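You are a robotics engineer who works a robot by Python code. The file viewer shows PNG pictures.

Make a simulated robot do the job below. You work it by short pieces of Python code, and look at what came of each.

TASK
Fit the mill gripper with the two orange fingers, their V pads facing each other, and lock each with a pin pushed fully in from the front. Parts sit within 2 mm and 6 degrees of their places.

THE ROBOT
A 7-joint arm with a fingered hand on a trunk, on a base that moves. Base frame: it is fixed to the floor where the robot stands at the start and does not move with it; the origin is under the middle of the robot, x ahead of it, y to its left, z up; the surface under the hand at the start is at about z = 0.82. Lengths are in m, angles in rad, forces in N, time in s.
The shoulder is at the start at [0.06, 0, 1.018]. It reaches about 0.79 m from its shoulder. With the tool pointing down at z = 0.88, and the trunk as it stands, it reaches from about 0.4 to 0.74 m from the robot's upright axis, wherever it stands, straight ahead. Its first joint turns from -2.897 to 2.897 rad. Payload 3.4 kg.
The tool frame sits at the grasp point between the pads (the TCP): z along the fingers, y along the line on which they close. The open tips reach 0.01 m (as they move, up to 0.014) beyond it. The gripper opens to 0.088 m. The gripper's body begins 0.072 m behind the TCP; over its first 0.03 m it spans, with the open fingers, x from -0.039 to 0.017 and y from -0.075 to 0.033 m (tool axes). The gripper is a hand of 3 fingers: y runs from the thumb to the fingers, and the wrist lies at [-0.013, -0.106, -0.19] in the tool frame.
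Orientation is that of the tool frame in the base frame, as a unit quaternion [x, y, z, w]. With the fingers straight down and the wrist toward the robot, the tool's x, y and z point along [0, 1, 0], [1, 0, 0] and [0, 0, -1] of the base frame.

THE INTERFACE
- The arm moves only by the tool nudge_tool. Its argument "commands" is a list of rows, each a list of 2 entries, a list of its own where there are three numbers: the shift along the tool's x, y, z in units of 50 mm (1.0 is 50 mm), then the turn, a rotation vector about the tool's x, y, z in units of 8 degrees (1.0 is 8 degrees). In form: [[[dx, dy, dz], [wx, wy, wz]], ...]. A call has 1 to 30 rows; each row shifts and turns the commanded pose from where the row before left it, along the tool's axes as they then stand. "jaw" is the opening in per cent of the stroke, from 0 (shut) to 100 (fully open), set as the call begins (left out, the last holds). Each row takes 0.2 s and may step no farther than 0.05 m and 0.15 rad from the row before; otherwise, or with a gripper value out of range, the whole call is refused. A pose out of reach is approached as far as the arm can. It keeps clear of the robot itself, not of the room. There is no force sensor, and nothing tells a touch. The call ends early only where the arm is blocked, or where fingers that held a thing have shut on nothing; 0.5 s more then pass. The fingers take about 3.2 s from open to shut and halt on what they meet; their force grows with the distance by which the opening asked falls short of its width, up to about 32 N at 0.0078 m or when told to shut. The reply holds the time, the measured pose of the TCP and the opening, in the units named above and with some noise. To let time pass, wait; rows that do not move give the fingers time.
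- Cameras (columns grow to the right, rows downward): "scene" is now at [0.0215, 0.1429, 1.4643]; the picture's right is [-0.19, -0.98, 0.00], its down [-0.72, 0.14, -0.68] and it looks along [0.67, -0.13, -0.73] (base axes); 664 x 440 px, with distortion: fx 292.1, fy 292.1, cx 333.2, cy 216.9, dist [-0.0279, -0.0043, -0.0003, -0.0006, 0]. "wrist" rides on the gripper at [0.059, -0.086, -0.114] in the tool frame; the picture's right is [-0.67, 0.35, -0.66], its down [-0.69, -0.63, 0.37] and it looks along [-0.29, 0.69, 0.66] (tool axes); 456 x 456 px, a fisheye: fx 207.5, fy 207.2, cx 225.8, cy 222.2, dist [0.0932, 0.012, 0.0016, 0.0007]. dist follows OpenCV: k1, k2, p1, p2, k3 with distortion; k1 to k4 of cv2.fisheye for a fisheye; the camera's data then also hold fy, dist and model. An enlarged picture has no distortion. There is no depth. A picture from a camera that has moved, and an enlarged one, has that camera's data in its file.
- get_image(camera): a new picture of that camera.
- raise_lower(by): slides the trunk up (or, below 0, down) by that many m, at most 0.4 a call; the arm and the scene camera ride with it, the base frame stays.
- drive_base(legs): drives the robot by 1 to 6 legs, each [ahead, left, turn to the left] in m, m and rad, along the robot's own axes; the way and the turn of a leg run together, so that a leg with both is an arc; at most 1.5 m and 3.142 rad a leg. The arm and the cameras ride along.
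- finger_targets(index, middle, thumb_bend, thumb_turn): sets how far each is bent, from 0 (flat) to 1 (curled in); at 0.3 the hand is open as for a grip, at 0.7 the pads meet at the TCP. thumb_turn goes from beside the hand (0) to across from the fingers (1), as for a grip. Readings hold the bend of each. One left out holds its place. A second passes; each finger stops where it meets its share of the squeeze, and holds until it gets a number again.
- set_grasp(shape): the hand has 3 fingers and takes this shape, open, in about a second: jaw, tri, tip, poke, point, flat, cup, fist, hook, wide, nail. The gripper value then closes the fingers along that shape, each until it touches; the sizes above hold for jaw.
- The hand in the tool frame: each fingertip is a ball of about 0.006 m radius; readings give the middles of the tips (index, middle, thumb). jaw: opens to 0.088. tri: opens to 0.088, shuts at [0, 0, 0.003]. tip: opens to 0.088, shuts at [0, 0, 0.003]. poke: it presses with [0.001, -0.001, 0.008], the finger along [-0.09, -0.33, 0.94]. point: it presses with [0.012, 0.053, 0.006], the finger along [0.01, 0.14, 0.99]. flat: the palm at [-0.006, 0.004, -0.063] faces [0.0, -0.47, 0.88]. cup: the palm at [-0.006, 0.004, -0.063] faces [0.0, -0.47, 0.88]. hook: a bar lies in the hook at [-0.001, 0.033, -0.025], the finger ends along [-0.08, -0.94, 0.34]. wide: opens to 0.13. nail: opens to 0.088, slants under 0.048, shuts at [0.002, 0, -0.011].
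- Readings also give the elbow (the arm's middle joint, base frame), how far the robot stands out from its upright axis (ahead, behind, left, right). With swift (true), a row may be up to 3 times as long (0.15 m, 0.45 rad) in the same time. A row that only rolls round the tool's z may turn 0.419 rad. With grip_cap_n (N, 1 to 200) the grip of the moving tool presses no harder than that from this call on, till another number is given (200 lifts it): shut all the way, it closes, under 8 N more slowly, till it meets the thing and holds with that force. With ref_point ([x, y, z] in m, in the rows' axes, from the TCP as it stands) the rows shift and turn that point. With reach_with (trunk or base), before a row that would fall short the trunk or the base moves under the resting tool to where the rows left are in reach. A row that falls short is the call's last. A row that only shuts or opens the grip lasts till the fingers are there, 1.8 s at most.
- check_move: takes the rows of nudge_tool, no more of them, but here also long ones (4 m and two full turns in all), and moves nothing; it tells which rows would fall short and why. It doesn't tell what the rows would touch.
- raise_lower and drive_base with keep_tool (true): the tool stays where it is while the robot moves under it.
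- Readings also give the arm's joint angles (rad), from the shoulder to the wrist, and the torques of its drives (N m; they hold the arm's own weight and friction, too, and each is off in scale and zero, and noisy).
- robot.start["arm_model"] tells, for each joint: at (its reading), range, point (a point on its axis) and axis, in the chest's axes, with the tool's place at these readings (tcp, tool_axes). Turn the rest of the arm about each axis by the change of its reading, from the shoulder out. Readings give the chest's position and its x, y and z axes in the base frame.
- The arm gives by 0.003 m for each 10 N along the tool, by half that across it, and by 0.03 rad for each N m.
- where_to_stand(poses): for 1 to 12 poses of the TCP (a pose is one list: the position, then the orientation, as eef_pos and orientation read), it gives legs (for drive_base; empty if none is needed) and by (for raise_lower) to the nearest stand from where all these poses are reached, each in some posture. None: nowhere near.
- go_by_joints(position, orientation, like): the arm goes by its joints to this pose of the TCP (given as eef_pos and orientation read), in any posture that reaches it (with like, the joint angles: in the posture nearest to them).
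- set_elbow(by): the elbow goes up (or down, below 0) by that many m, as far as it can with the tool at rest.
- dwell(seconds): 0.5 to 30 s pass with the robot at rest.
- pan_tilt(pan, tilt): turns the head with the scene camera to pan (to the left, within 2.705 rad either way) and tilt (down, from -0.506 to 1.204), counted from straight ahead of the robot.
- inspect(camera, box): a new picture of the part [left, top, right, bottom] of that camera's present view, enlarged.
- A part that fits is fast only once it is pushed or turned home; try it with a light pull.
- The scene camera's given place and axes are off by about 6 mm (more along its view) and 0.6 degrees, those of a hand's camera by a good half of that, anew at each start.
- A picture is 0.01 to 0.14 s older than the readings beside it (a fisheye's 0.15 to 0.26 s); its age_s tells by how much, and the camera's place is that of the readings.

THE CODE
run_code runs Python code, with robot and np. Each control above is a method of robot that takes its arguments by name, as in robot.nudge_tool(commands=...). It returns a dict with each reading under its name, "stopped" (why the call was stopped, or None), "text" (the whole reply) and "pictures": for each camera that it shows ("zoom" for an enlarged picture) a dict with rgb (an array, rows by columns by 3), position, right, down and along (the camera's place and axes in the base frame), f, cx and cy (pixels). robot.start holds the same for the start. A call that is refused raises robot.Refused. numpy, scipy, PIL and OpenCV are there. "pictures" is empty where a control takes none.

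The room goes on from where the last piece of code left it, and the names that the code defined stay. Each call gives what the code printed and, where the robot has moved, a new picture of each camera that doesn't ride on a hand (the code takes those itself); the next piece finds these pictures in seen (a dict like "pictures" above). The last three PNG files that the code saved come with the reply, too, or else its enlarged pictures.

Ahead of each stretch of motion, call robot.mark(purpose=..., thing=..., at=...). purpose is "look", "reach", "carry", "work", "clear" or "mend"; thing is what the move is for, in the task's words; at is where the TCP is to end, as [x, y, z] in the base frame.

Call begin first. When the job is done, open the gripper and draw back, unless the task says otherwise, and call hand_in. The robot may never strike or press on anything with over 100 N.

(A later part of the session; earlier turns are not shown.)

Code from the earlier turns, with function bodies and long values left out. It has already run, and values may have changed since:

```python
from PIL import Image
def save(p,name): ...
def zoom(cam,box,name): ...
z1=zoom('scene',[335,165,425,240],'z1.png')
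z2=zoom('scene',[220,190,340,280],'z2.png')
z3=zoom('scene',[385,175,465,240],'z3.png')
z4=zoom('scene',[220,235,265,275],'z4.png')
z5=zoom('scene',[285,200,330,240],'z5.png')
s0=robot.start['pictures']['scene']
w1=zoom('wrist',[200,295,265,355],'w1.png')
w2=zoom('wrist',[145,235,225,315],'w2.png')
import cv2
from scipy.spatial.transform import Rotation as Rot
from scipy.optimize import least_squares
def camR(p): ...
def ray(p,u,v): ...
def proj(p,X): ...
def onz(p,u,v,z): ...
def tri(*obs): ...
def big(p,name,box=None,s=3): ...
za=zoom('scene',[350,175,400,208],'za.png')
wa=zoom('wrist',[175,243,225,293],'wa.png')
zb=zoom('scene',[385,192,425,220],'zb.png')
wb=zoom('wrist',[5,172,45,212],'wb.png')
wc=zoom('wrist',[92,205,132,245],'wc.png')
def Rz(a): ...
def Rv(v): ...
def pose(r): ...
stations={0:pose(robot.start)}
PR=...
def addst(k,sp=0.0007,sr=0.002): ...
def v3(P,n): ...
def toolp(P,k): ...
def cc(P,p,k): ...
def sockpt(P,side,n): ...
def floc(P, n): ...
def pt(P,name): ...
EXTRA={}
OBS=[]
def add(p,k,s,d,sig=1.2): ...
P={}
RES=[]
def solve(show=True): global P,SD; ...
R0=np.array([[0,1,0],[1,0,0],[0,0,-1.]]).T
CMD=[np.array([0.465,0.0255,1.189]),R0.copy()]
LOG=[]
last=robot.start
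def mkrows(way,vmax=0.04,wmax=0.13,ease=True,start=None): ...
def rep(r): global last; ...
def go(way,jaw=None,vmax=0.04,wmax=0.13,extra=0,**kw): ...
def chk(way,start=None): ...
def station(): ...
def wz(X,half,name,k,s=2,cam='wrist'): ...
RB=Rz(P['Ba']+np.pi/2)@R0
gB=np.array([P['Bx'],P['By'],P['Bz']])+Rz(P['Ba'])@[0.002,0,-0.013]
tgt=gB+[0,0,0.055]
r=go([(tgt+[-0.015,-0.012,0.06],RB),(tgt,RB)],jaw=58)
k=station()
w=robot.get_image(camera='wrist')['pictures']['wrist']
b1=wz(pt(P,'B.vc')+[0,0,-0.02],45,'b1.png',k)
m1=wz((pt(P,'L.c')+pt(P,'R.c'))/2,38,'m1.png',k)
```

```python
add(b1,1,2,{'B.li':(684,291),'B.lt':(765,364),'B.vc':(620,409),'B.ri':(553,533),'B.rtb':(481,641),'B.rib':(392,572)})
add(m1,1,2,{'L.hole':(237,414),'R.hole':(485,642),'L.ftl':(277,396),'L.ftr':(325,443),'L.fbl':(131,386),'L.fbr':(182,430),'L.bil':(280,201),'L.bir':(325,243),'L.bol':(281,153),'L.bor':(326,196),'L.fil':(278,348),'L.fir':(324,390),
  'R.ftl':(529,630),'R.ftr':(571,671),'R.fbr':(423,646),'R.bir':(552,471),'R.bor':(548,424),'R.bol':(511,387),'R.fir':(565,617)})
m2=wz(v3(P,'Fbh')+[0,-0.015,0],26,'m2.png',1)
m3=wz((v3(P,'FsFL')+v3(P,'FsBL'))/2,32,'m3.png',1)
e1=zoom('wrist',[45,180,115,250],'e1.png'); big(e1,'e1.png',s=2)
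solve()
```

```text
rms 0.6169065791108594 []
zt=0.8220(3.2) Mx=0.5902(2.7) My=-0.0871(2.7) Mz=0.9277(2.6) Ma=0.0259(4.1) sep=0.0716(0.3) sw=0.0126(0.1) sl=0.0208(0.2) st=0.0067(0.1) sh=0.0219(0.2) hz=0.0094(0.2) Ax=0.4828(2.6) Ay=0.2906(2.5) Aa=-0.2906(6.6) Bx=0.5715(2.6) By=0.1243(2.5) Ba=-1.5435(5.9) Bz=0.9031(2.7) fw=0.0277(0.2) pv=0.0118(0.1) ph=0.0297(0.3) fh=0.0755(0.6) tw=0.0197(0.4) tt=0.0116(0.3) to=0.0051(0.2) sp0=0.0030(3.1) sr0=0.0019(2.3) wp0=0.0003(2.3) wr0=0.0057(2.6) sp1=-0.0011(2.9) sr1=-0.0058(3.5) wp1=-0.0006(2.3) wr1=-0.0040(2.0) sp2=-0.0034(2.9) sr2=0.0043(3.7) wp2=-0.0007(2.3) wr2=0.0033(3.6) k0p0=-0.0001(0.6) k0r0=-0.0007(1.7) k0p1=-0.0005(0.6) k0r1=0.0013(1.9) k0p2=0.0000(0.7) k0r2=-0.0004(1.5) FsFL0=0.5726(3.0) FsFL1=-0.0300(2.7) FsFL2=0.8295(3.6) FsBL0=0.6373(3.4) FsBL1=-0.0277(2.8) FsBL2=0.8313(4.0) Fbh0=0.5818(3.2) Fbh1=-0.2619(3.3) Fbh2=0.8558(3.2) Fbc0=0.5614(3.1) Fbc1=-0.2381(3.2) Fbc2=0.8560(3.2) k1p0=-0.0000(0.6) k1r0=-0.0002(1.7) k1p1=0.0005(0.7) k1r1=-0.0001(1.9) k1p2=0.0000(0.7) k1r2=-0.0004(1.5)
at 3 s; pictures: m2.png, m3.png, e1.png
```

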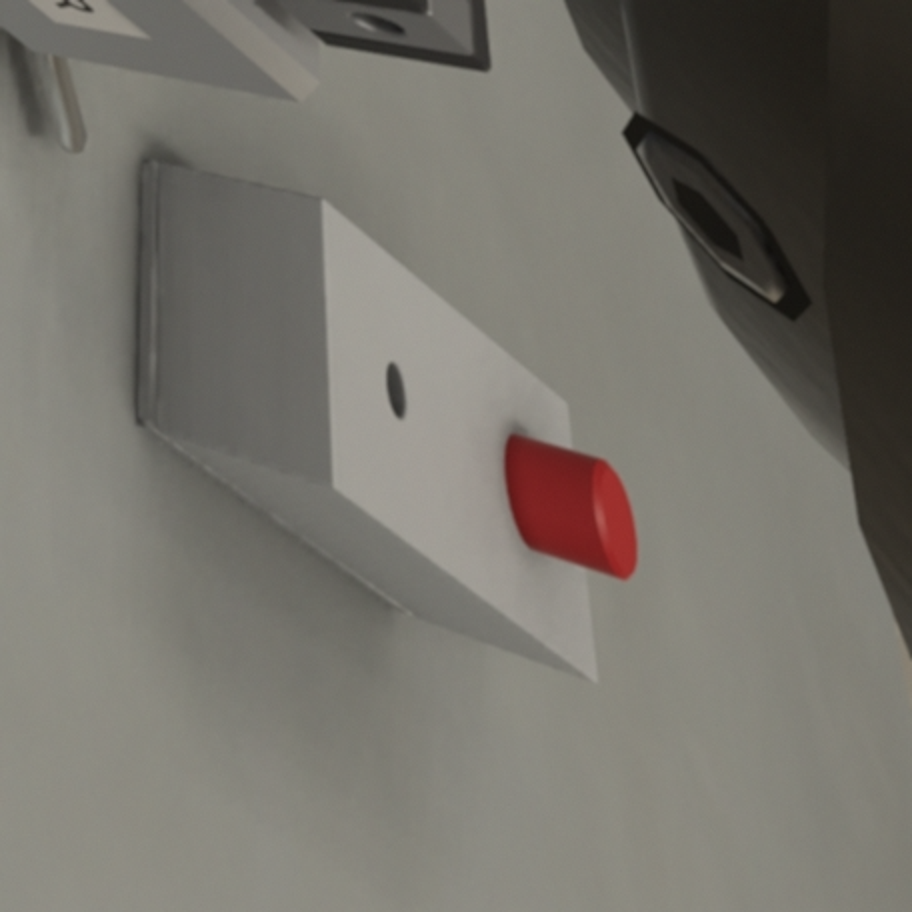

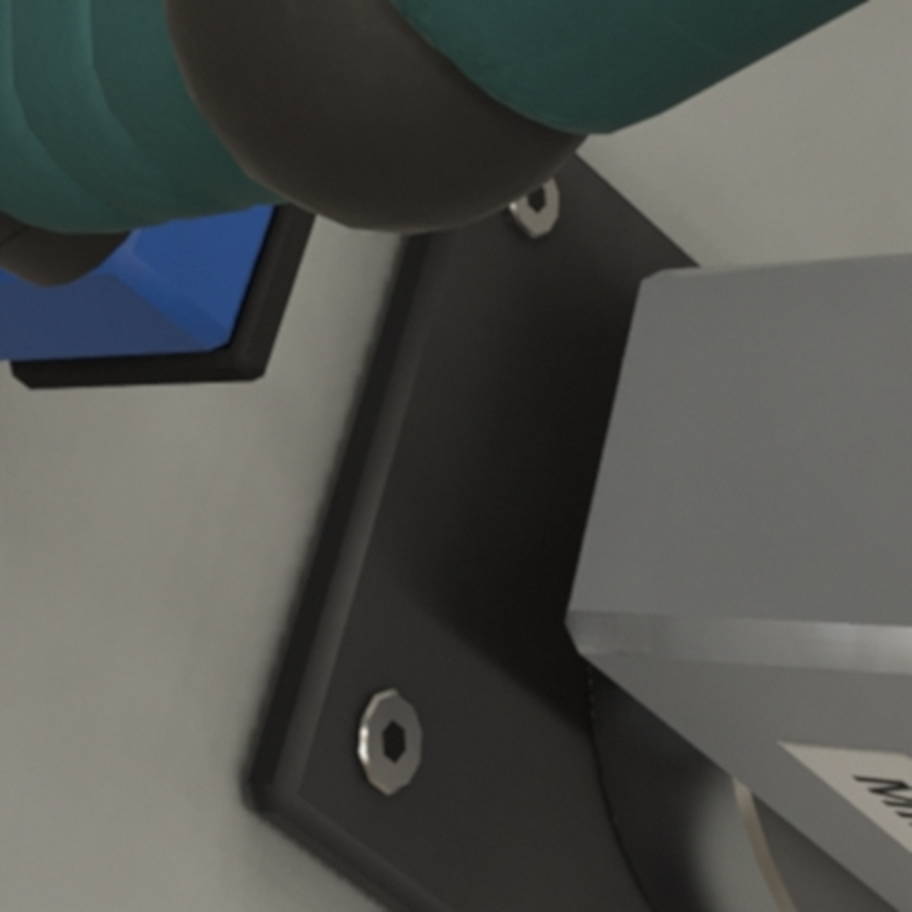

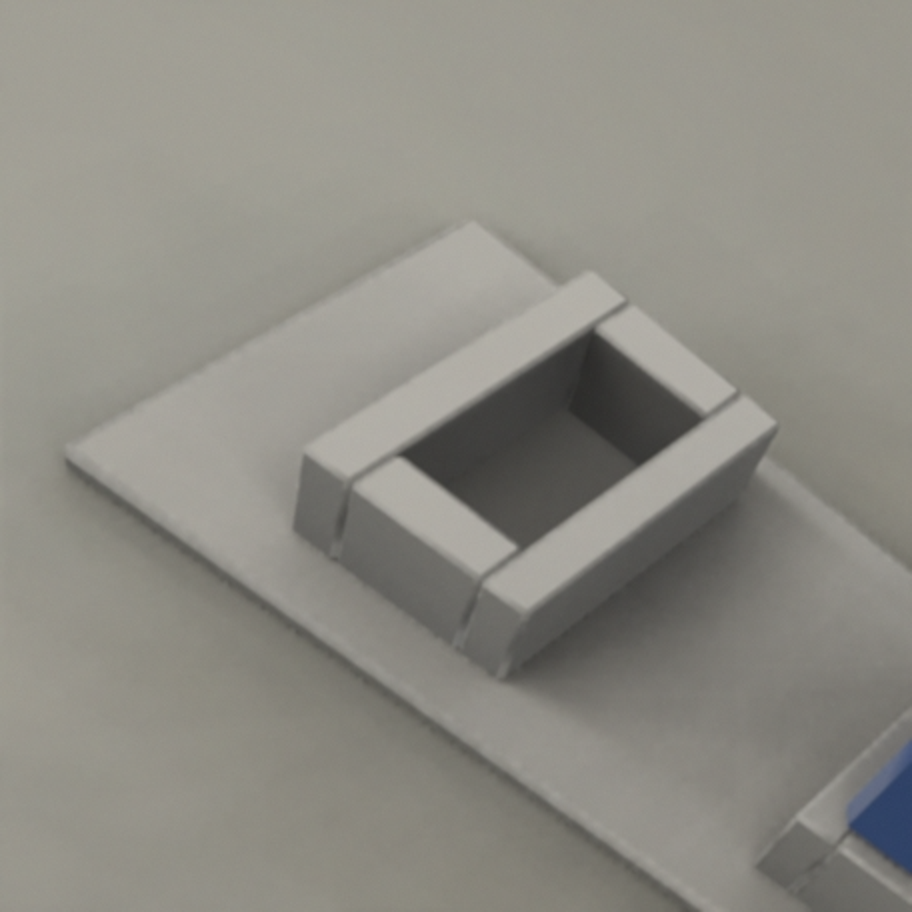

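```python
add(m2,1,2,{'F.bh':(396,390),'F.bc':(333,486),'F.bd':(323,199),'F.be':(598,683),'F.p2':(616,518)})
add(z3,'s',1,{'F.bd':(307,179)}); add(w1,0,1,{'F.be':(302,311),'F.p2':(303,235.5)})
add(m3,1,2,{'F.sFL':(394,742),'F.sBL':(537,199)})
solve()
def overlay(p,k,name,pts=(),lines=(),circ=(),s=2,Q=None):
    c=cc(Q or P,p,k); im=np.array(Image.fromarray(p['rgb']).resize((p['rgb'].shape[1]*s,p['rgb'].shape[0]*s),Image.BICUBIC))
    f=lambda X:(proj(c,np.array(X))+.5)*s-.5
    I=lambda u:tuple(int(round(x*16)) for x in u)
    for X in pts: cv2.circle(im,I(f(X)[0]),40,(0,255,0),1,cv2.LINE_AA,4)
    for l in lines:
        u=f(l)
        for a,b in zip(u,u[1:]): cv2.line(im,I(a),I(b),(0,255,255),1,cv2.LINE_AA,4)
    for X,r in circ:
        d=X-c['position'];d/=np.linalg.norm(d);a=np.cross(d,[0,0,1.]);a/=np.linalg.norm(a);b=np.cross(d,a)
        u=f([X+r*(a*np.cos(t)+b*np.sin(t)) for t in np.linspace(0,2*np.pi,40)])
        for a,b in zip(u,u[1:]): cv2.line(im,I(a),I(b),(255,0,255),1,cv2.LINE_AA,4)
    Image.fromarray(im).save(name)
def tips(k,r=None):
    t,R=toolp(P,k); return [t+R@np.array(x) for x in (r or last)['fingertips']]
T=tips(1)
f1=wz((T[0]+T[1])/2,30,None,1); overlay(f1,1,'f1.png',circ=[(x,0.006) for x in T])
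f2=wz(T[2],30,None,1); overlay(f2,1,'f2.png',circ=[(x,0.006) for x in T])
f3=wz(T[2]+[0.02,0,0.0],45,None,'s',cam='scene'); overlay(f3,'s','f3.png',circ=[(x,0.006) for x in T])
```

```text
rms 0.5947427153472663 []
zt=0.8220(3.1) Mx=0.5902(2.7) My=-0.0872(2.7) Mz=0.9276(2.6) Ma=0.0259(4.1) sep=0.0716(0.3) sw=0.0126(0.1) sl=0.0208(0.2) st=0.0067(0.1) sh=0.0219(0.2) hz=0.0094(0.2) Ax=0.4829(2.6) Ay=0.2906(2.5) Aa=-0.2906(6.6) Bx=0.5715(2.6) By=0.1243(2.5) Ba=-1.5435(5.9) Bz=0.9031(2.7) fw=0.0277(0.2) pv=0.0118(0.1) ph=0.0297(0.3) fh=0.0755(0.6) tw=0.0197(0.4) tt=0.0116(0.3) to=0.0051(0.2) sp0=0.0029(3.0) sr0=0.0019(2.3) wp0=0.0003(2.3) wr0=0.0057(2.5) sp1=-0.0010(2.9) sr1=-0.0062(3.3) wp1=-0.0006(2.3) wr1=-0.0040(2.0) sp2=-0.0035(2.9) sr2=0.0042(3.7) wp2=-0.0007(2.3) wr2=0.0033(3.6) k0p0=-0.0000(0.6) k0r0=-0.0008(1.7) k0p1=-0.0005(0.6) k0r1=0.0013(1.8) k0p2=0.0000(0.7) k0r2=-0.0005(1.5) FsFL0=0.5724(2.7) FsFL1=-0.0299(2.7) FsFL2=0.8303(2.9) FsBL0=0.6374(2.9) FsBL1=-0.0277(2.8) FsBL2=0.8311(2.9) Fbh0=0.5817(3.1) Fbh1=-0.2618(3.1) Fbh2=0.8561(2.8) Fbc0=0.5616(3.0) Fbc1=-0.2384(3.0) Fbc2=0.8556(2.8) k1p0=-0.0000(0.6) k1r0=-0.0001(1.6) k1p1=0.0005(0.6) k1r1=-0.0001(1.8) k1p2=0.0000(0.7) k1r2=-0.0002(1.5) Fbd0=0.6005(3.1) Fbd1=-0.2362(3.1) Fbd2=0.8562(2.8) Fbe0=0.5640(3.2) Fbe1=-0.3364(3.5) Fbe2=0.8566(3.0) Fp20=0.5833(3.2) Fp21=-0.3118(3.4) Fp22=0.8717(2.9)
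at 3 s; pictures: f1.png, f2.png, f3.png
```

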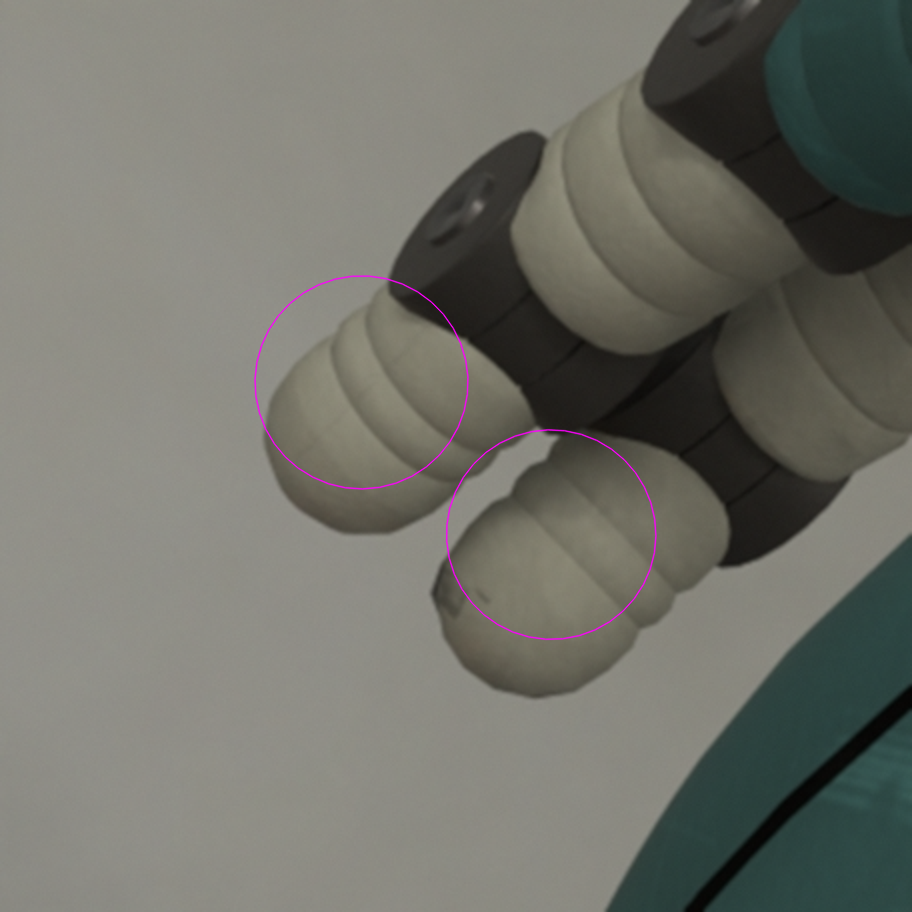

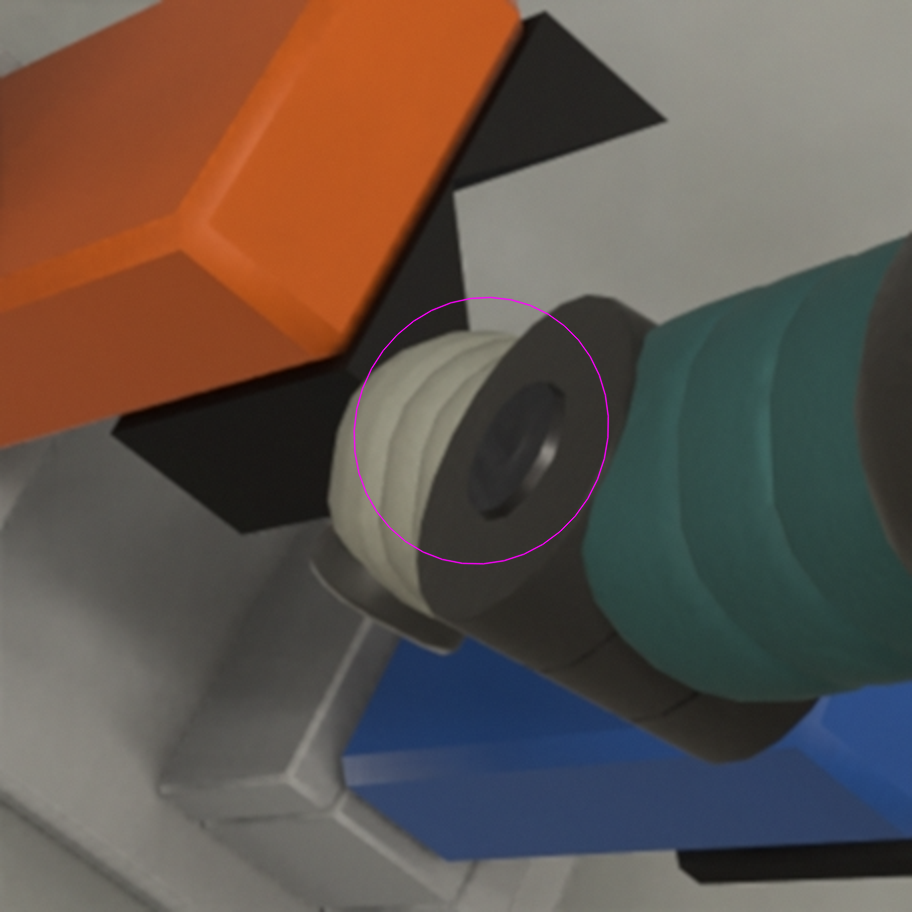

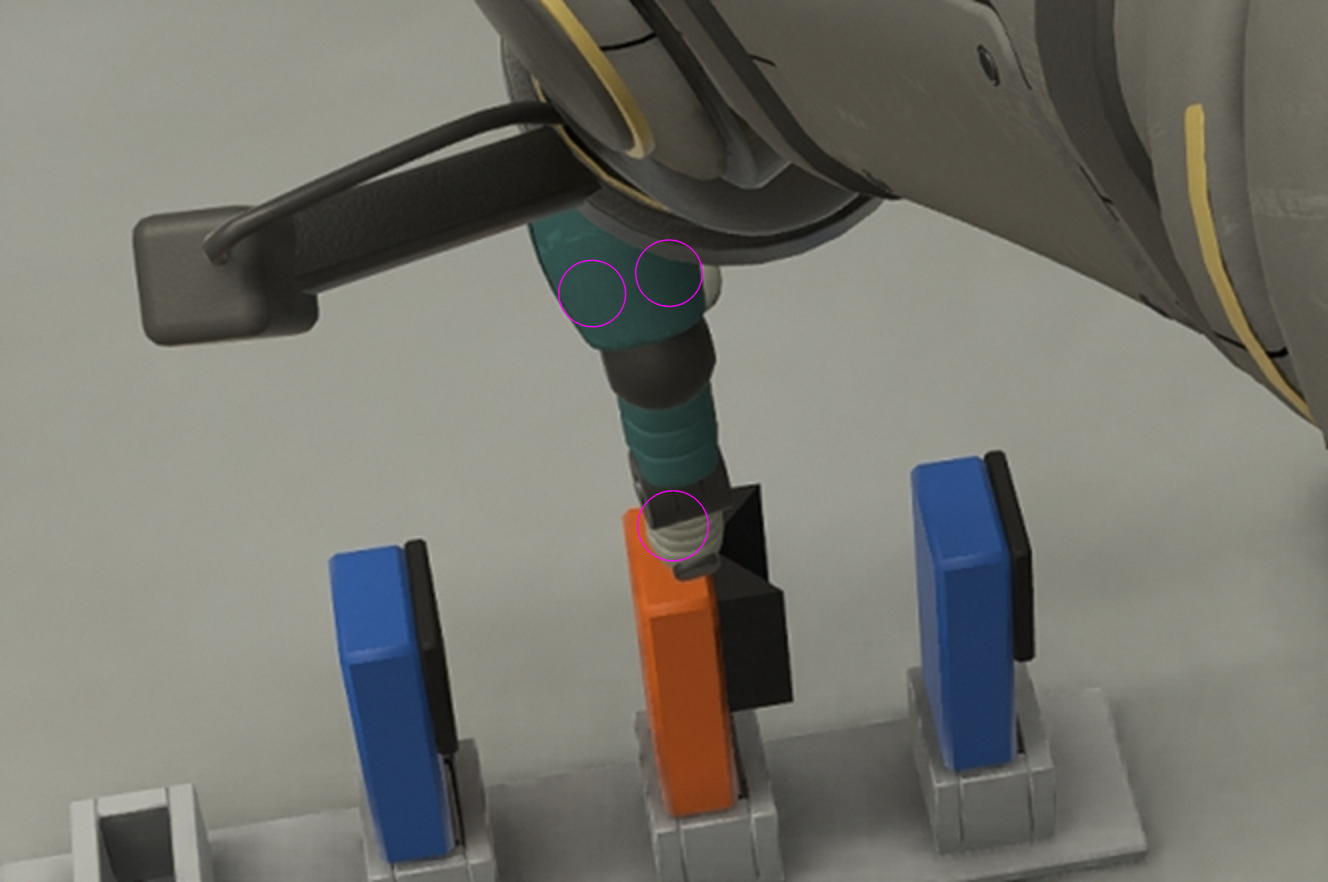

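```python
for k,p in ((0,wa),(1,b1)):
    t,R=stations[k]; print(k,R.T@(p['position']-t),Rot.from_matrix(R.T@camR(p)).as_rotvec())
print(seen['scene']['position'],seen['scene']['along'],s0['position'],s0['along'])
TIP={}
def tippt(P,n):
    k,l=TIP[n]; t,R=toolp(P,k); return t+R@np.array(l)
EXTRA['H']=tippt
TIP.update({'i1':(1,[0.0052,0.031,0.0036]),'m1':(1,[-0.009,0.0315,0.003]),'t1':(1,[-0.0004,-0.0316,0.003])})
add(f1,1,2,{'H.i1':(369,430),'H.m1':(540,592)},sig=4)
add(f2,1,2,{'H.t1':(470,480)},sig=7)
add(f3,'s',2,{'H.t1':(686,537),'H.m1':(686,285)},sig=3)
solve()
```

```text
0 [ 0.0568 -0.0842 -0.1134] [-0.7272  0.8176  2.2856]
1 [ 0.0568 -0.0869 -0.113 ] [-0.7267  0.8173  2.282 ]
[0.022  0.1431 1.4643] [ 0.6706 -0.1304 -0.7303] [0.0215 0.1429 1.4643] [ 0.6709 -0.1303 -0.73  ]
rms 0.5850840983918165 []
zt=0.8241(2.0) Mx=0.5918(1.3) My=-0.0851(1.1) Mz=0.9295(1.4) Ma=0.0269(3.8) sep=0.0716(0.3) sw=0.0126(0.1) sl=0.0208(0.2) st=0.0067(0.1) sh=0.0219(0.2) hz=0.0094(0.2) Ax=0.4842(1.4) Ay=0.2923(1.1) Aa=-0.2895(6.4) Bx=0.5729(1.2) By=0.1262(0.9) Ba=-1.5425(5.7) Bz=0.9051(1.5) fw=0.0277(0.2) pv=0.0118(0.1) ph=0.0296(0.3) fh=0.0754(0.6) tw=0.0197(0.4) tt=0.0116(0.3) to=0.0051(0.2) sp0=0.0042(2.5) sr0=0.0020(2.3) wp0=0.0020(0.7) wr0=0.0054(2.5) sp1=0.0003(2.4) sr1=-0.0069(3.2) wp1=0.0009(0.9) wr1=-0.0040(2.0) sp2=-0.0024(2.3) sr2=0.0052(3.4) wp2=-0.0024(1.0) wr2=0.0023(3.2) k0p0=-0.0000(0.6) k0r0=-0.0007(1.6) k0p1=-0.0005(0.6) k0r1=0.0014(1.8) k0p2=-0.0000(0.7) k0r2=-0.0005(1.5) FsFL0=0.5739(1.3) FsFL1=-0.0279(1.2) FsFL2=0.8324(1.8) FsBL0=0.6389(1.5) FsBL1=-0.0256(1.2) FsBL2=0.8332(1.8) Fbh0=0.5835(1.8) Fbh1=-0.2595(1.8) Fbh2=0.8581(1.7) Fbc0=0.5634(1.7) Fbc1=-0.2362(1.7) Fbc2=0.8576(1.7) k1p0=-0.0000(0.6) k1r0=-0.0002(1.6) k1p1=0.0004(0.6) k1r1=-0.0001(1.8) k1p2=0.0001(0.7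) k1r2=-0.0003(1.5) Fbd0=0.6023(1.8) Fbd1=-0.2339(1.8) Fbd2=0.8582(1.7) Fbe0=0.5659(2.0) Fbe1=-0.3341(2.4) Fbe2=0.8586(1.9) Fp20=0.5851(1.9) Fp21=-0.3095(2.3) Fp22=0.8736(1.8)
at 3 s; pictures: none, as the robot has not moved
```

```python
ol0=stations[1][1].T@(b1['position']-stations[1][0]); Rl0=Rv([-0.727,0.8174,2.2838])
def fromcam(p):
    R=camR(p)@Rl0.T; return p['position']-R@ol0,R
stations[0]=fromcam(wa); stations[1]=fromcam(b1)
AM=robot.start['arm_model']
def fk(r):
    q=np.array(r['joint angles'])-AM['at']; t=np.array(AM['tcp']); R=np.array(AM['tool_axes']).T
    for i in range(6,-1,-1):
        a=np.array(AM['axis'][i]); Q=Rv(a/np.linalg.norm(a)*q[i]); o=np.array(AM['point'][i]); t=o+Q@(t-o); R=Q@R
    C=np.array(r['chest axes']).T
    return np.array(r['chest position'])+C@t,C@R
SR={0:robot.start,1:last}; SC={1:(CMD[0].copy(),CMD[1].copy())}
def station():
    global w
    k=max(stations)+1; w=robot.get_image(camera='wrist')['pictures']['wrist']
    stations[k]=fromcam(w); addst(k); SR[k]=last; SC[k]=(CMD[0].copy(),CMD[1].copy())
    for n in PR: P.setdefault(n,PR[n][0])
    s='station %d'%k
    for nm,(t,R) in (('cam',stations[k]),('eef',pose(last)),('fk',fk(last))):
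        s+=' | %s %s %s'%(nm,np.round((t-CMD[0])*1e3,1),np.round(Rot.from_matrix(R@CMD[1].T).as_rotvec()*1e3,0))
    print(s); return k
solve(False)
print(fk(robot.start)[0],fk(last)[0],stations[0][0],stations[1][0])
gB=np.array([P['Bx'],P['By'],P['Bz']])+Rz(P['Ba'])@[0.0015,0,-0.012]
off=CMD[0]-toolp(P,1)[0]; print(gB,off)
r=go([(gB+off,RB)],vmax=0.02)
k=station()
T=tips(k)
b2=wz(pt(P,'B.vc')+[0,0,-0.012],55,None,k)
FP=['li','lt','vc','rt','ri','rtb','rib']
overlay(b2,k,'b2.png',pts=[pt(P,'B.'+n) for n in FP],circ=[(x,0.006) for x in T])
```

```text
rms 0.585190771259027 []
[0.4654 0.0249 1.1894] [0.5757 0.125  0.9414] [0.4667 0.0266 1.189 ] [0.5752 0.127  0.9412]
[0.573  0.1248 0.8931] [-0.0006 -0.0031 -0.0008]
t 4.3 stop None pos [0.5716 0.1202 0.8921] err mm [-0.8 -1.5 -0.2] rot mrad [ 0.   0.  -3.7] w 0.0506 tq [-0.34, -10.3, 0.89, -4.64, -0.13, -0.45, -0.01]
station 2 | cam [ 0.   1.1 -0. ] [-0. -0. -1.] | eef [-0.8 -1.5 -0.2] [ 0.  0. -4.] | fk [ 0.7 -2.3  1.2] [-0. -1. -3.]
at 4 s; pictures: scene, b2.png
```

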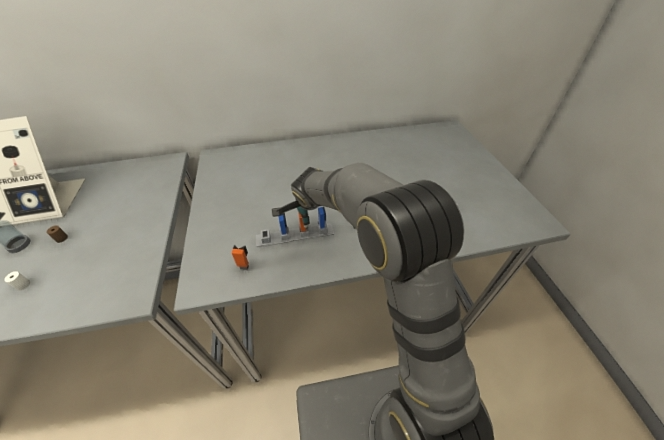

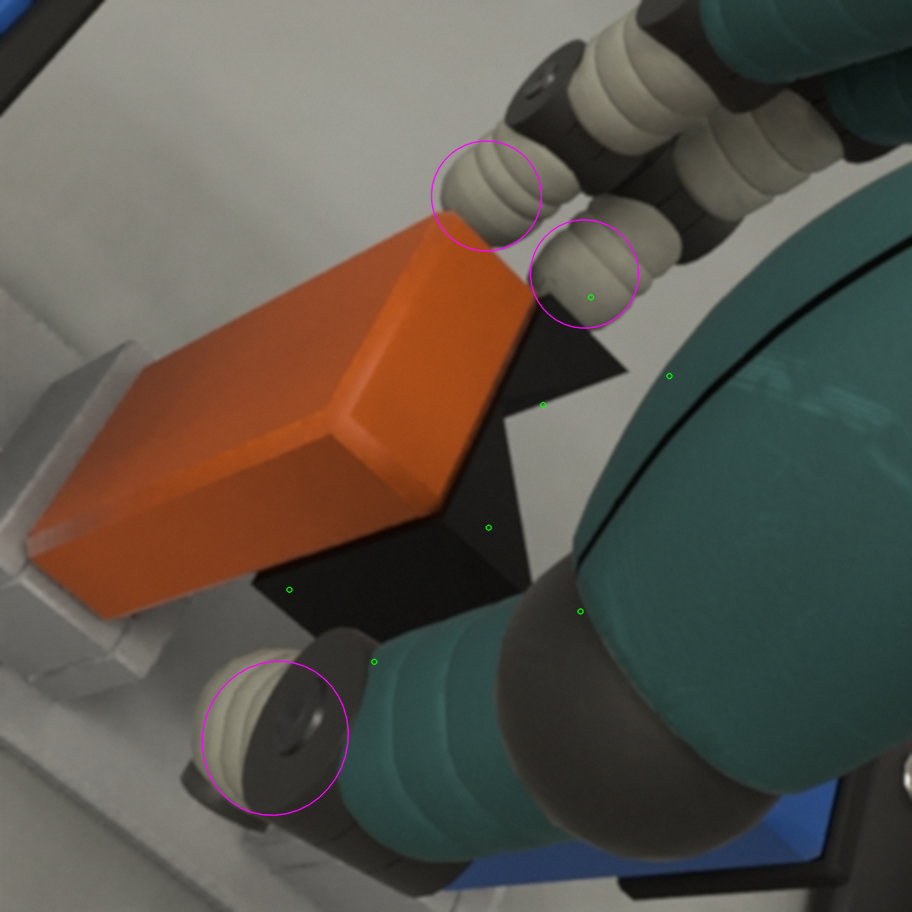

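```python
add(b2,2,2,{'B.li':(549,292),'B.lt':(629,371),'B.vc':(504,416),'B.ri':(441,516),'B.rib':(250,582)})
k=2
m4=wz((pt(P,'L.c')+pt(P,'R.c'))/2,38,'m4.png',k)
e2=wz([0.571,0.225,0.835],45,'e2.png',k)
big(w,'w.png',s=2)
for j in stations: addst(j,0.0015,0.002)
solve()
for j in stations: print(j,toolp(P,j)[0],stations[j][0],pose(SR[j])[0],fk(SR[j])[0],SC.get(j,[0])[0])
print(last['text'])
```

```text
rms 0.7491246575788203 [(2, 'B.vc', array([-1.7, -7.1]))]
zt=0.8218(2.3) Mx=0.5925(1.6) My=-0.0851(1.6) Mz=0.9276(1.8) Ma=0.0277(3.8) sep=0.0719(0.4) sw=0.0126(0.1) sl=0.0209(0.2) st=0.0068(0.1) sh=0.0220(0.2) hz=0.0095(0.2) Ax=0.4838(1.5) Ay=0.2941(1.4) Aa=-0.2884(6.4) Bx=0.5733(1.4) By=0.1273(1.2) Ba=-1.5429(5.4) Bz=0.9030(1.8) fw=0.0278(0.2) pv=0.0119(0.1) ph=0.0298(0.3) fh=0.0757(0.6) tw=0.0197(0.4) tt=0.0116(0.3) to=0.0051(0.2) sp0=0.0021(2.9) sr0=0.0024(2.3) wp0=0.0020(0.7) wr0=0.0057(2.6) sp1=0.0006(2.5) sr1=-0.0063(3.2) wp1=0.0008(0.9) wr1=-0.0033(2.0) sp2=-0.0011(2.7) sr2=0.0063(3.5) wp2=-0.0027(1.1) wr2=0.0011(3.3) k0p0=-0.0004(1.0) k0r0=-0.0005(1.6) k0p1=-0.0003(1.1) k0r1=0.0015(1.9) k0p2=-0.0002(1.2) k0r2=-0.0004(1.5) FsFL0=0.5744(1.6) FsFL1=-0.0276(1.5) FsFL2=0.8299(2.2) FsBL0=0.6398(1.8) FsBL1=-0.0252(1.6) FsBL2=0.8307(2.3) Fbh0=0.5843(2.0) Fbh1=-0.2605(2.5) Fbh2=0.8557(2.2) Fbc0=0.5641(1.9) Fbc1=-0.2370(2.4) Fbc2=0.8552(2.2) k1p0=-0.0001(1.0) k1r0=-0.0001(1.6) k1p1=0.0016(1.0) k1r1=-0.0002(1.8) k1p2=-0.0012(1.1) k1r2=-0.0003(1.5) Fbd0=0.6032(2.0) Fbd1=-0.2347(2.4) Fbd2=0.8557(2.2) Fbe0=0.5667(2.1) Fbe1=-0.3352(3.1) Fbe2=0.8562(2.3) Fp20=0.5860(2.1) Fp21=-0.3105(2.9) Fp22=0.8713(2.2) k2p0=0.0003(1.0) k2r0=-0.0001(2.0) k2p1=-0.0013(1.1) k2r1=0.0001(2.0) k2p2=0.0016(1.2) k2r2=0.0003(2.0)
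0 [0.4663 0.0264 1.1888] [0.4667 0.0266 1.189 ] [0.464  0.0267 1.1886] [0.4654 0.0249 1.1894] 0
1 [0.5751 0.1286 0.94  ] [0.5752 0.127  0.9412] [0.5751 0.1269 0.9412] [0.5757 0.125  0.9414] [0.5746 0.1243 0.9404]
2 [0.5728 0.1215 0.8938] [0.5725 0.1228 0.8922] [0.5716 0.1202 0.8921] [0.5731 0.1194 0.8934] [0.5724 0.1217 0.8923]
clock: 4.3
eef_pos: [0.5716, 0.1202, 0.8921]
orientation: [0.699, 0.715, 0.0, 0.0]
gripper_width: 0.0506
shape: jaw
bend: [0.47, 0.47, 0.47, 1.0]
fingertips: [[0.0056, 0.031, 0.0044], [-0.0086, 0.0315, 0.0026], [-0.0007, -0.0316, 0.0033]]
joint angles: [-0.197, 0.466, 0.066, 1.728, -0.492, 0.351, 0.635]
joint torques: [-0.34, -10.3, 0.89, -4.64, -0.13, -0.45, -0.01]
elbow: [0.2046, 0.0304, 1.237]
joints allow a turn about the tool's z of: [1.745, -1.92]
trunk travel left (down, up): [-0.491, 0.099]
robot x, y, heading: [0.001, 0.0015, 0.001]
stands out: [0.63, 0.245, 0.239, 0.237]
chest position: [0.0004, 0.0004, 1.0189]
chest axes: [[1.0, 0.0, 0.0001], [0.0, 1.0, -0.0007], [-0.0001, 0.0007, 1.0]]
head pan, tilt: [-0.192, 0.819]
at 4 s; pictures: m4.png, e2.png, w.png
```

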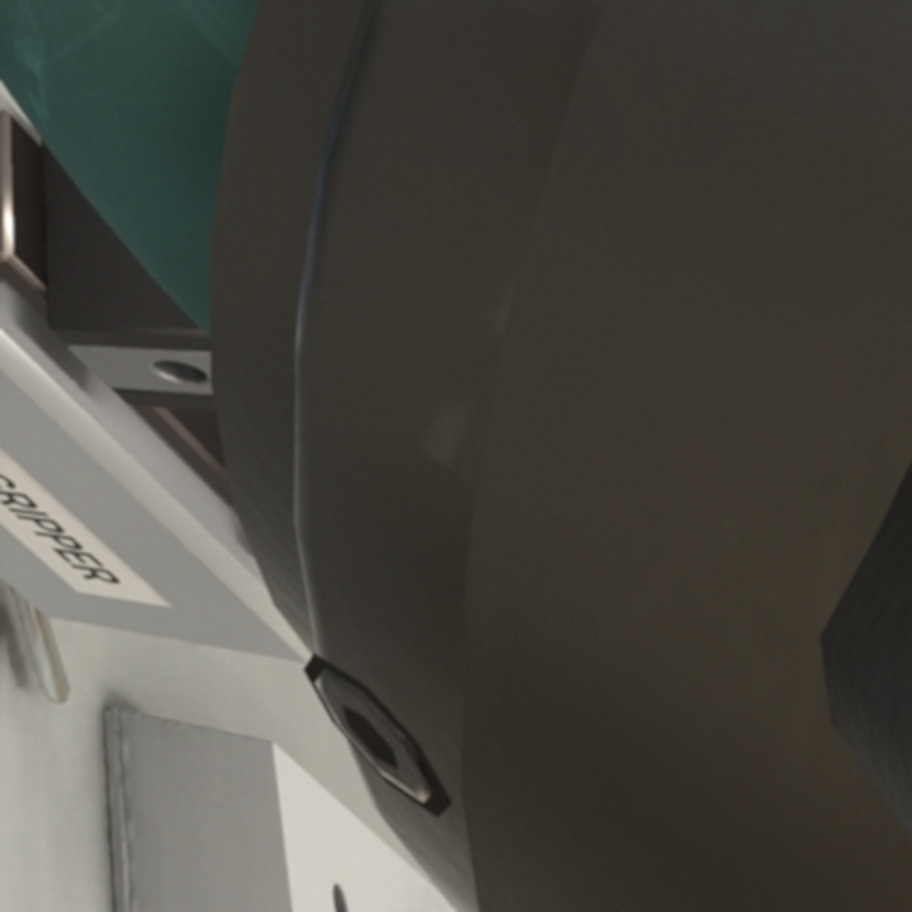

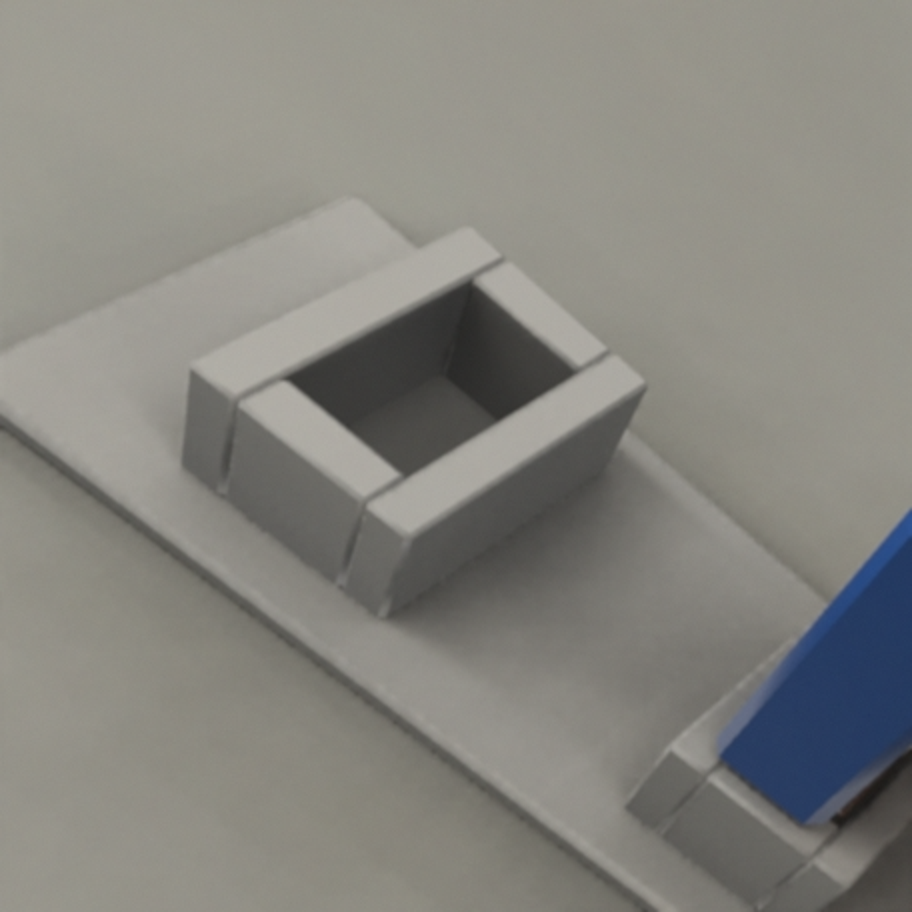

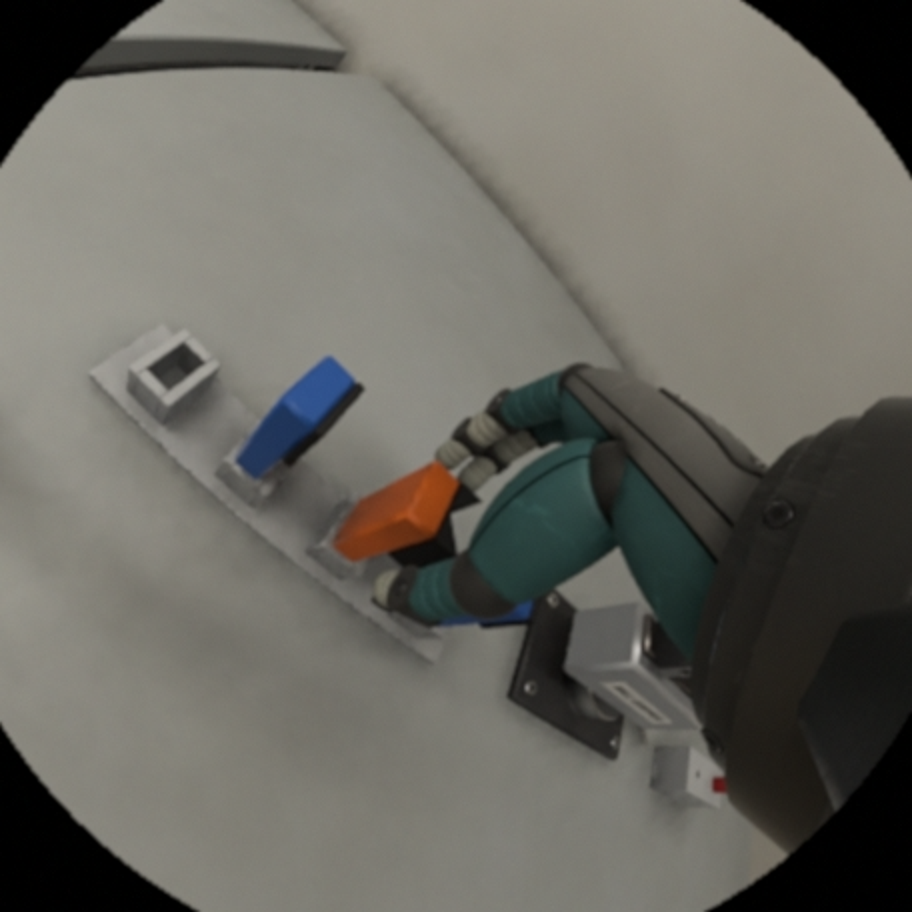

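```python
OBS[:]=[o for o in OBS if not(o[1]==2 and o[2]=='B.vc')]
add(m4,2,2,{'L.hole':(180,372),'F.bd':(272,742)})
add(e1,1,2,{'F.e1':(304,453),'F.e2':(524,613),'F.e3':(778,424),'F.e4':(591,270)},sig=1.5)
add(e2,2,2,{'F.e1':(190,369),'F.e2':(408,538),'F.e3':(647,384),'F.e4':(470,226)},sig=1.5)
solve(False)
t,R=toolp(P,2)
gB=np.array([P['Bx'],P['By'],P['Bz']])+Rz(P['Ba'])@[0.0025,0,-0.012]
print(t,gB,gB-t)
r=go([(CMD[0]+gB-t,RB)],jaw=42,extra=2)
k=station()
T=tips(k)
b3=wz(pt(P,'B.vc')+[0,0,-0.012],55,None,k)
overlay(b3,k,'b3.png',pts=[pt(P,'B.'+n) for n in FP],circ=[(x,0.006) for x in T])
```

```text
rms 0.5643158902361683 []
[0.5727 0.1215 0.894 ] [0.5735 0.1248 0.8909] [ 0.0009  0.0033 -0.0031]
t 5.4 stop None pos [0.5745 0.1238 0.8903] err mm [ 1.2 -1.1  1.1] rot mrad [ 0.   0.  -3.7] w 0.0358 tq [-0.03, -10.78, 1.11, -4.9, -0.06, -0.35, -0.06]
station 3 | cam [ 0.5  1.1 -0.2] [-0.  0. -2.] | eef [ 1.2 -1.1  1.1] [ 0.  0. -4.] | fk [ 0.3 -1.7  1.8] [ 1.  1. -3.]
at 5 s; pictures: scene, b3.png
```

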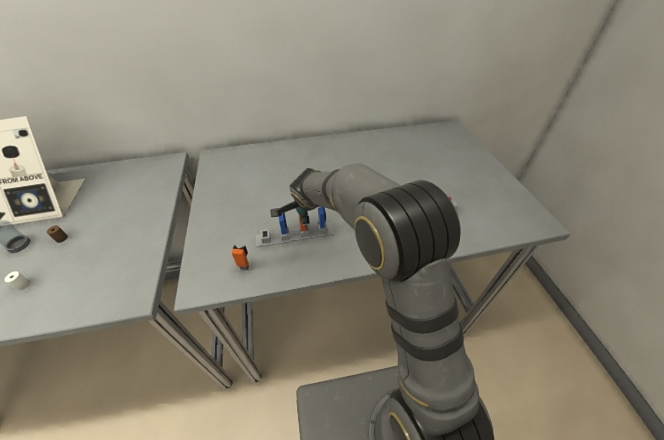

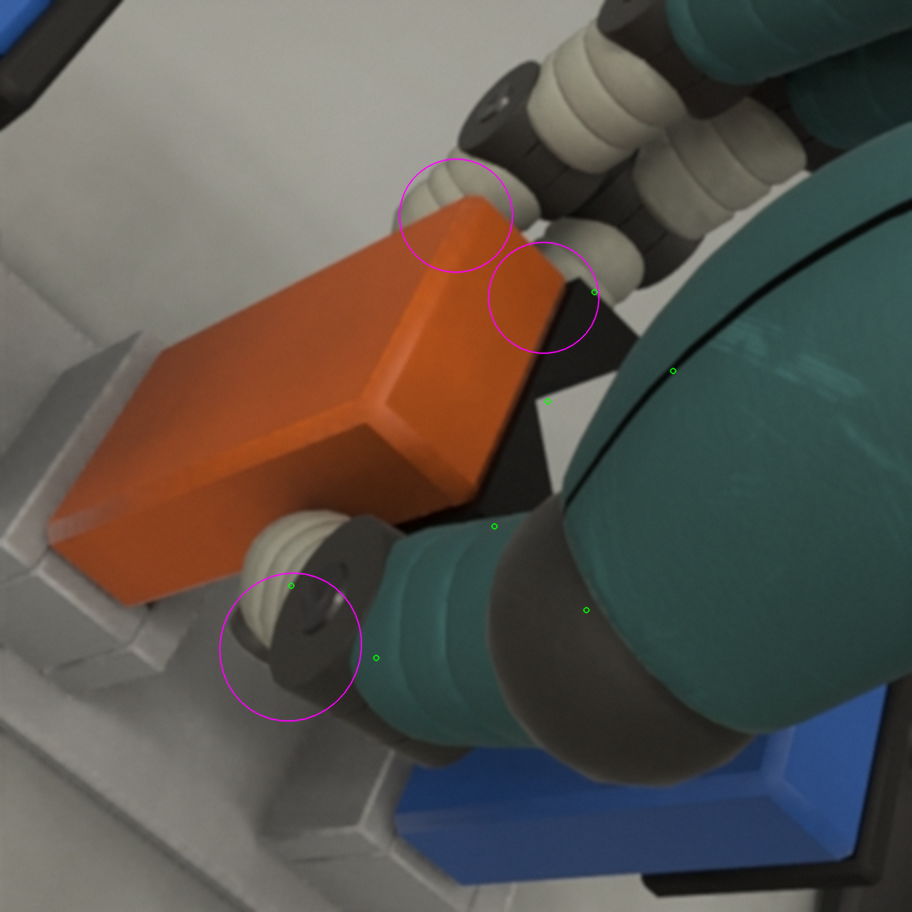

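```python
Z=[[0,0,0],[0,0,0]]
def grip(jaw,n=1,**kw):
    r=robot.nudge_tool(commands=[Z]*n,jaw=jaw,**kw); rep(r); print(r['fingertips'],r['bend']); return r
r=grip(0)
k=station()
T=tips(k)
b4=wz(pt(P,'B.vc')+[0,0,-0.012],55,None,k)
overlay(b4,k,'b4.png',pts=[pt(P,'B.'+n) for n in FP],circ=[(x,0.006) for x in T])
s4=wz(pt(P,'B.vc')+[0,0,-0.02],30,'s4.png','s',cam='scene')
```

```text
t 6.8 stop None pos [0.5746 0.1236 0.8903] err mm [ 1.3 -1.3  1.1] rot mrad [ 0.   0.  -3.7] w 0.019 tq [-0.44, -11.07, 1.13, -4.92, -0.08, -0.39, 0.0]
[[0.006, 0.0157, 0.003], [-0.009, 0.0175, 0.0035], [-0.0003, -0.0169, 0.0024]] [0.61, 0.6, 0.59, 1.0]
station 4 | cam [ 0.5  1.  -0.2] [-0. -0. -2.] | eef [ 1.3 -1.3  1.1] [ 0.  0. -4.] | fk [ 0.5 -2.2  1.8] [ 0.  1. -4.]
at 7 s; pictures: scene, b4.png, s4.png
```

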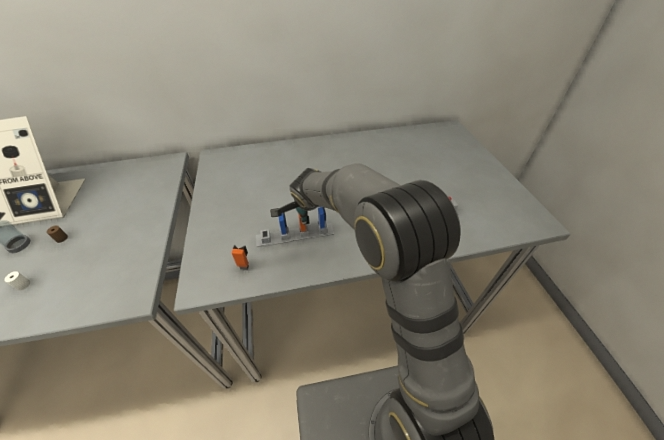

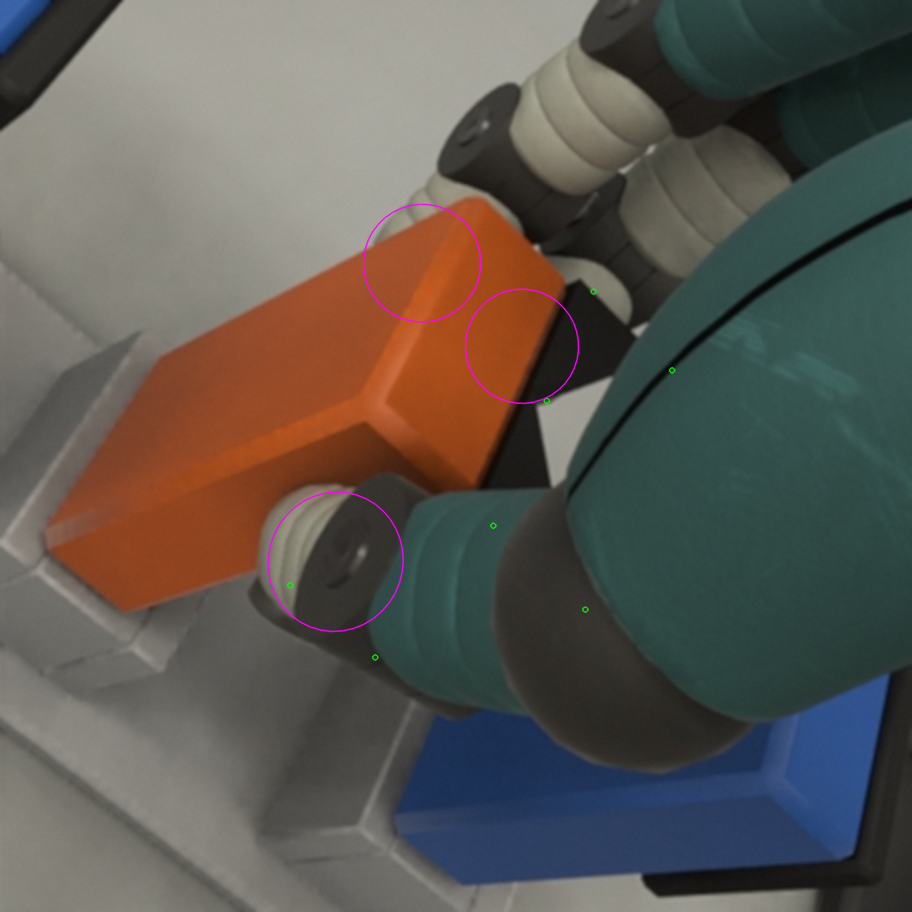

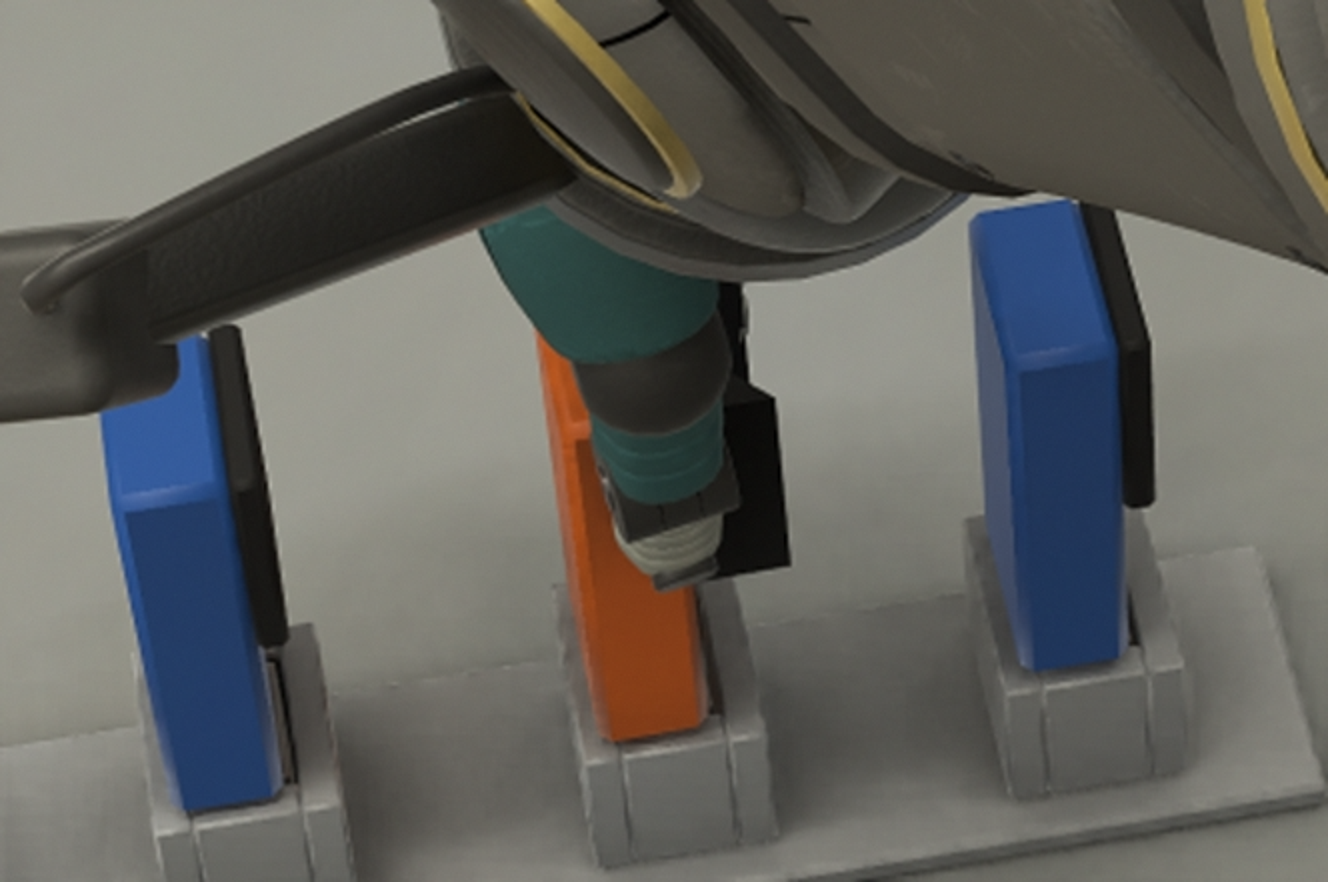

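```python
RM=Rz(P['Ma'])@R0
cL=pt(P,'L.c'); tL=cL+Rz(P['Ma'])@[0,-0.0025,0.064]
robot.mark(purpose='carry',thing='orange finger to the left socket of the mill gripper',at=(tL+[0,0,-0.018]).tolist())
p0=CMD[0].copy()
rows1,e=mkrows([(p0+[0,0,0.028],RB)],0.012,ease=False)
way=[(p0+[0.003,-0.004,0.085],RB),(p0+[0.012,-0.04,0.125],RM),(tL+[-0.005,0.03,0.028],RM),(tL+[0,0,0.016],RM)]
rows2,e2_=mkrows(way,0.035,start=e)
print(robot.check_move(commands=rows1+rows2)['text'])
r=robot.nudge_tool(commands=rows1+rows2); CMD[0],CMD[1]=e2_; rep(r); print(r['fingertips'])
k=station(); big(w,'w.png',s=2)
c1=wz(cL+[0,0,0.006],26,'c1.png',k)
c2=wz(toolp(P,k)[0]+[0,0,-0.012],55,'c2.png',k)
```

```text
every row is in reach
fingertips at the last pose, as now bent (base frame): [[0.625, -0.045, 1.004], [0.626, -0.06, 1.004], [0.592, -0.052, 1.005]]
t 9.6 stop None pos [ 0.6107 -0.0521  1.0069] err mm [ 1.7 -0.8 -0.5] rot mrad [ 0.   0.  -2.4] w 0.019 tq [0.17, -11.81, 1.58, -5.54, 0.08, -0.59, -0.02]
[[0.0066, 0.0166, 0.0033], [-0.008, 0.0164, 0.0048], [0.001, -0.0178, 0.0016]]
station 5 | cam [ 2.1  0.9 -1.6] [ 0.  2. -0.] | eef [ 1.7 -0.8 -0.5] [ 0.  0. -2.] | fk [ 2.7 -1.7  0.6] [ 0.  1. -2.]
at 10 s; pictures: scene, w.png, c1.png, c2.png
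```

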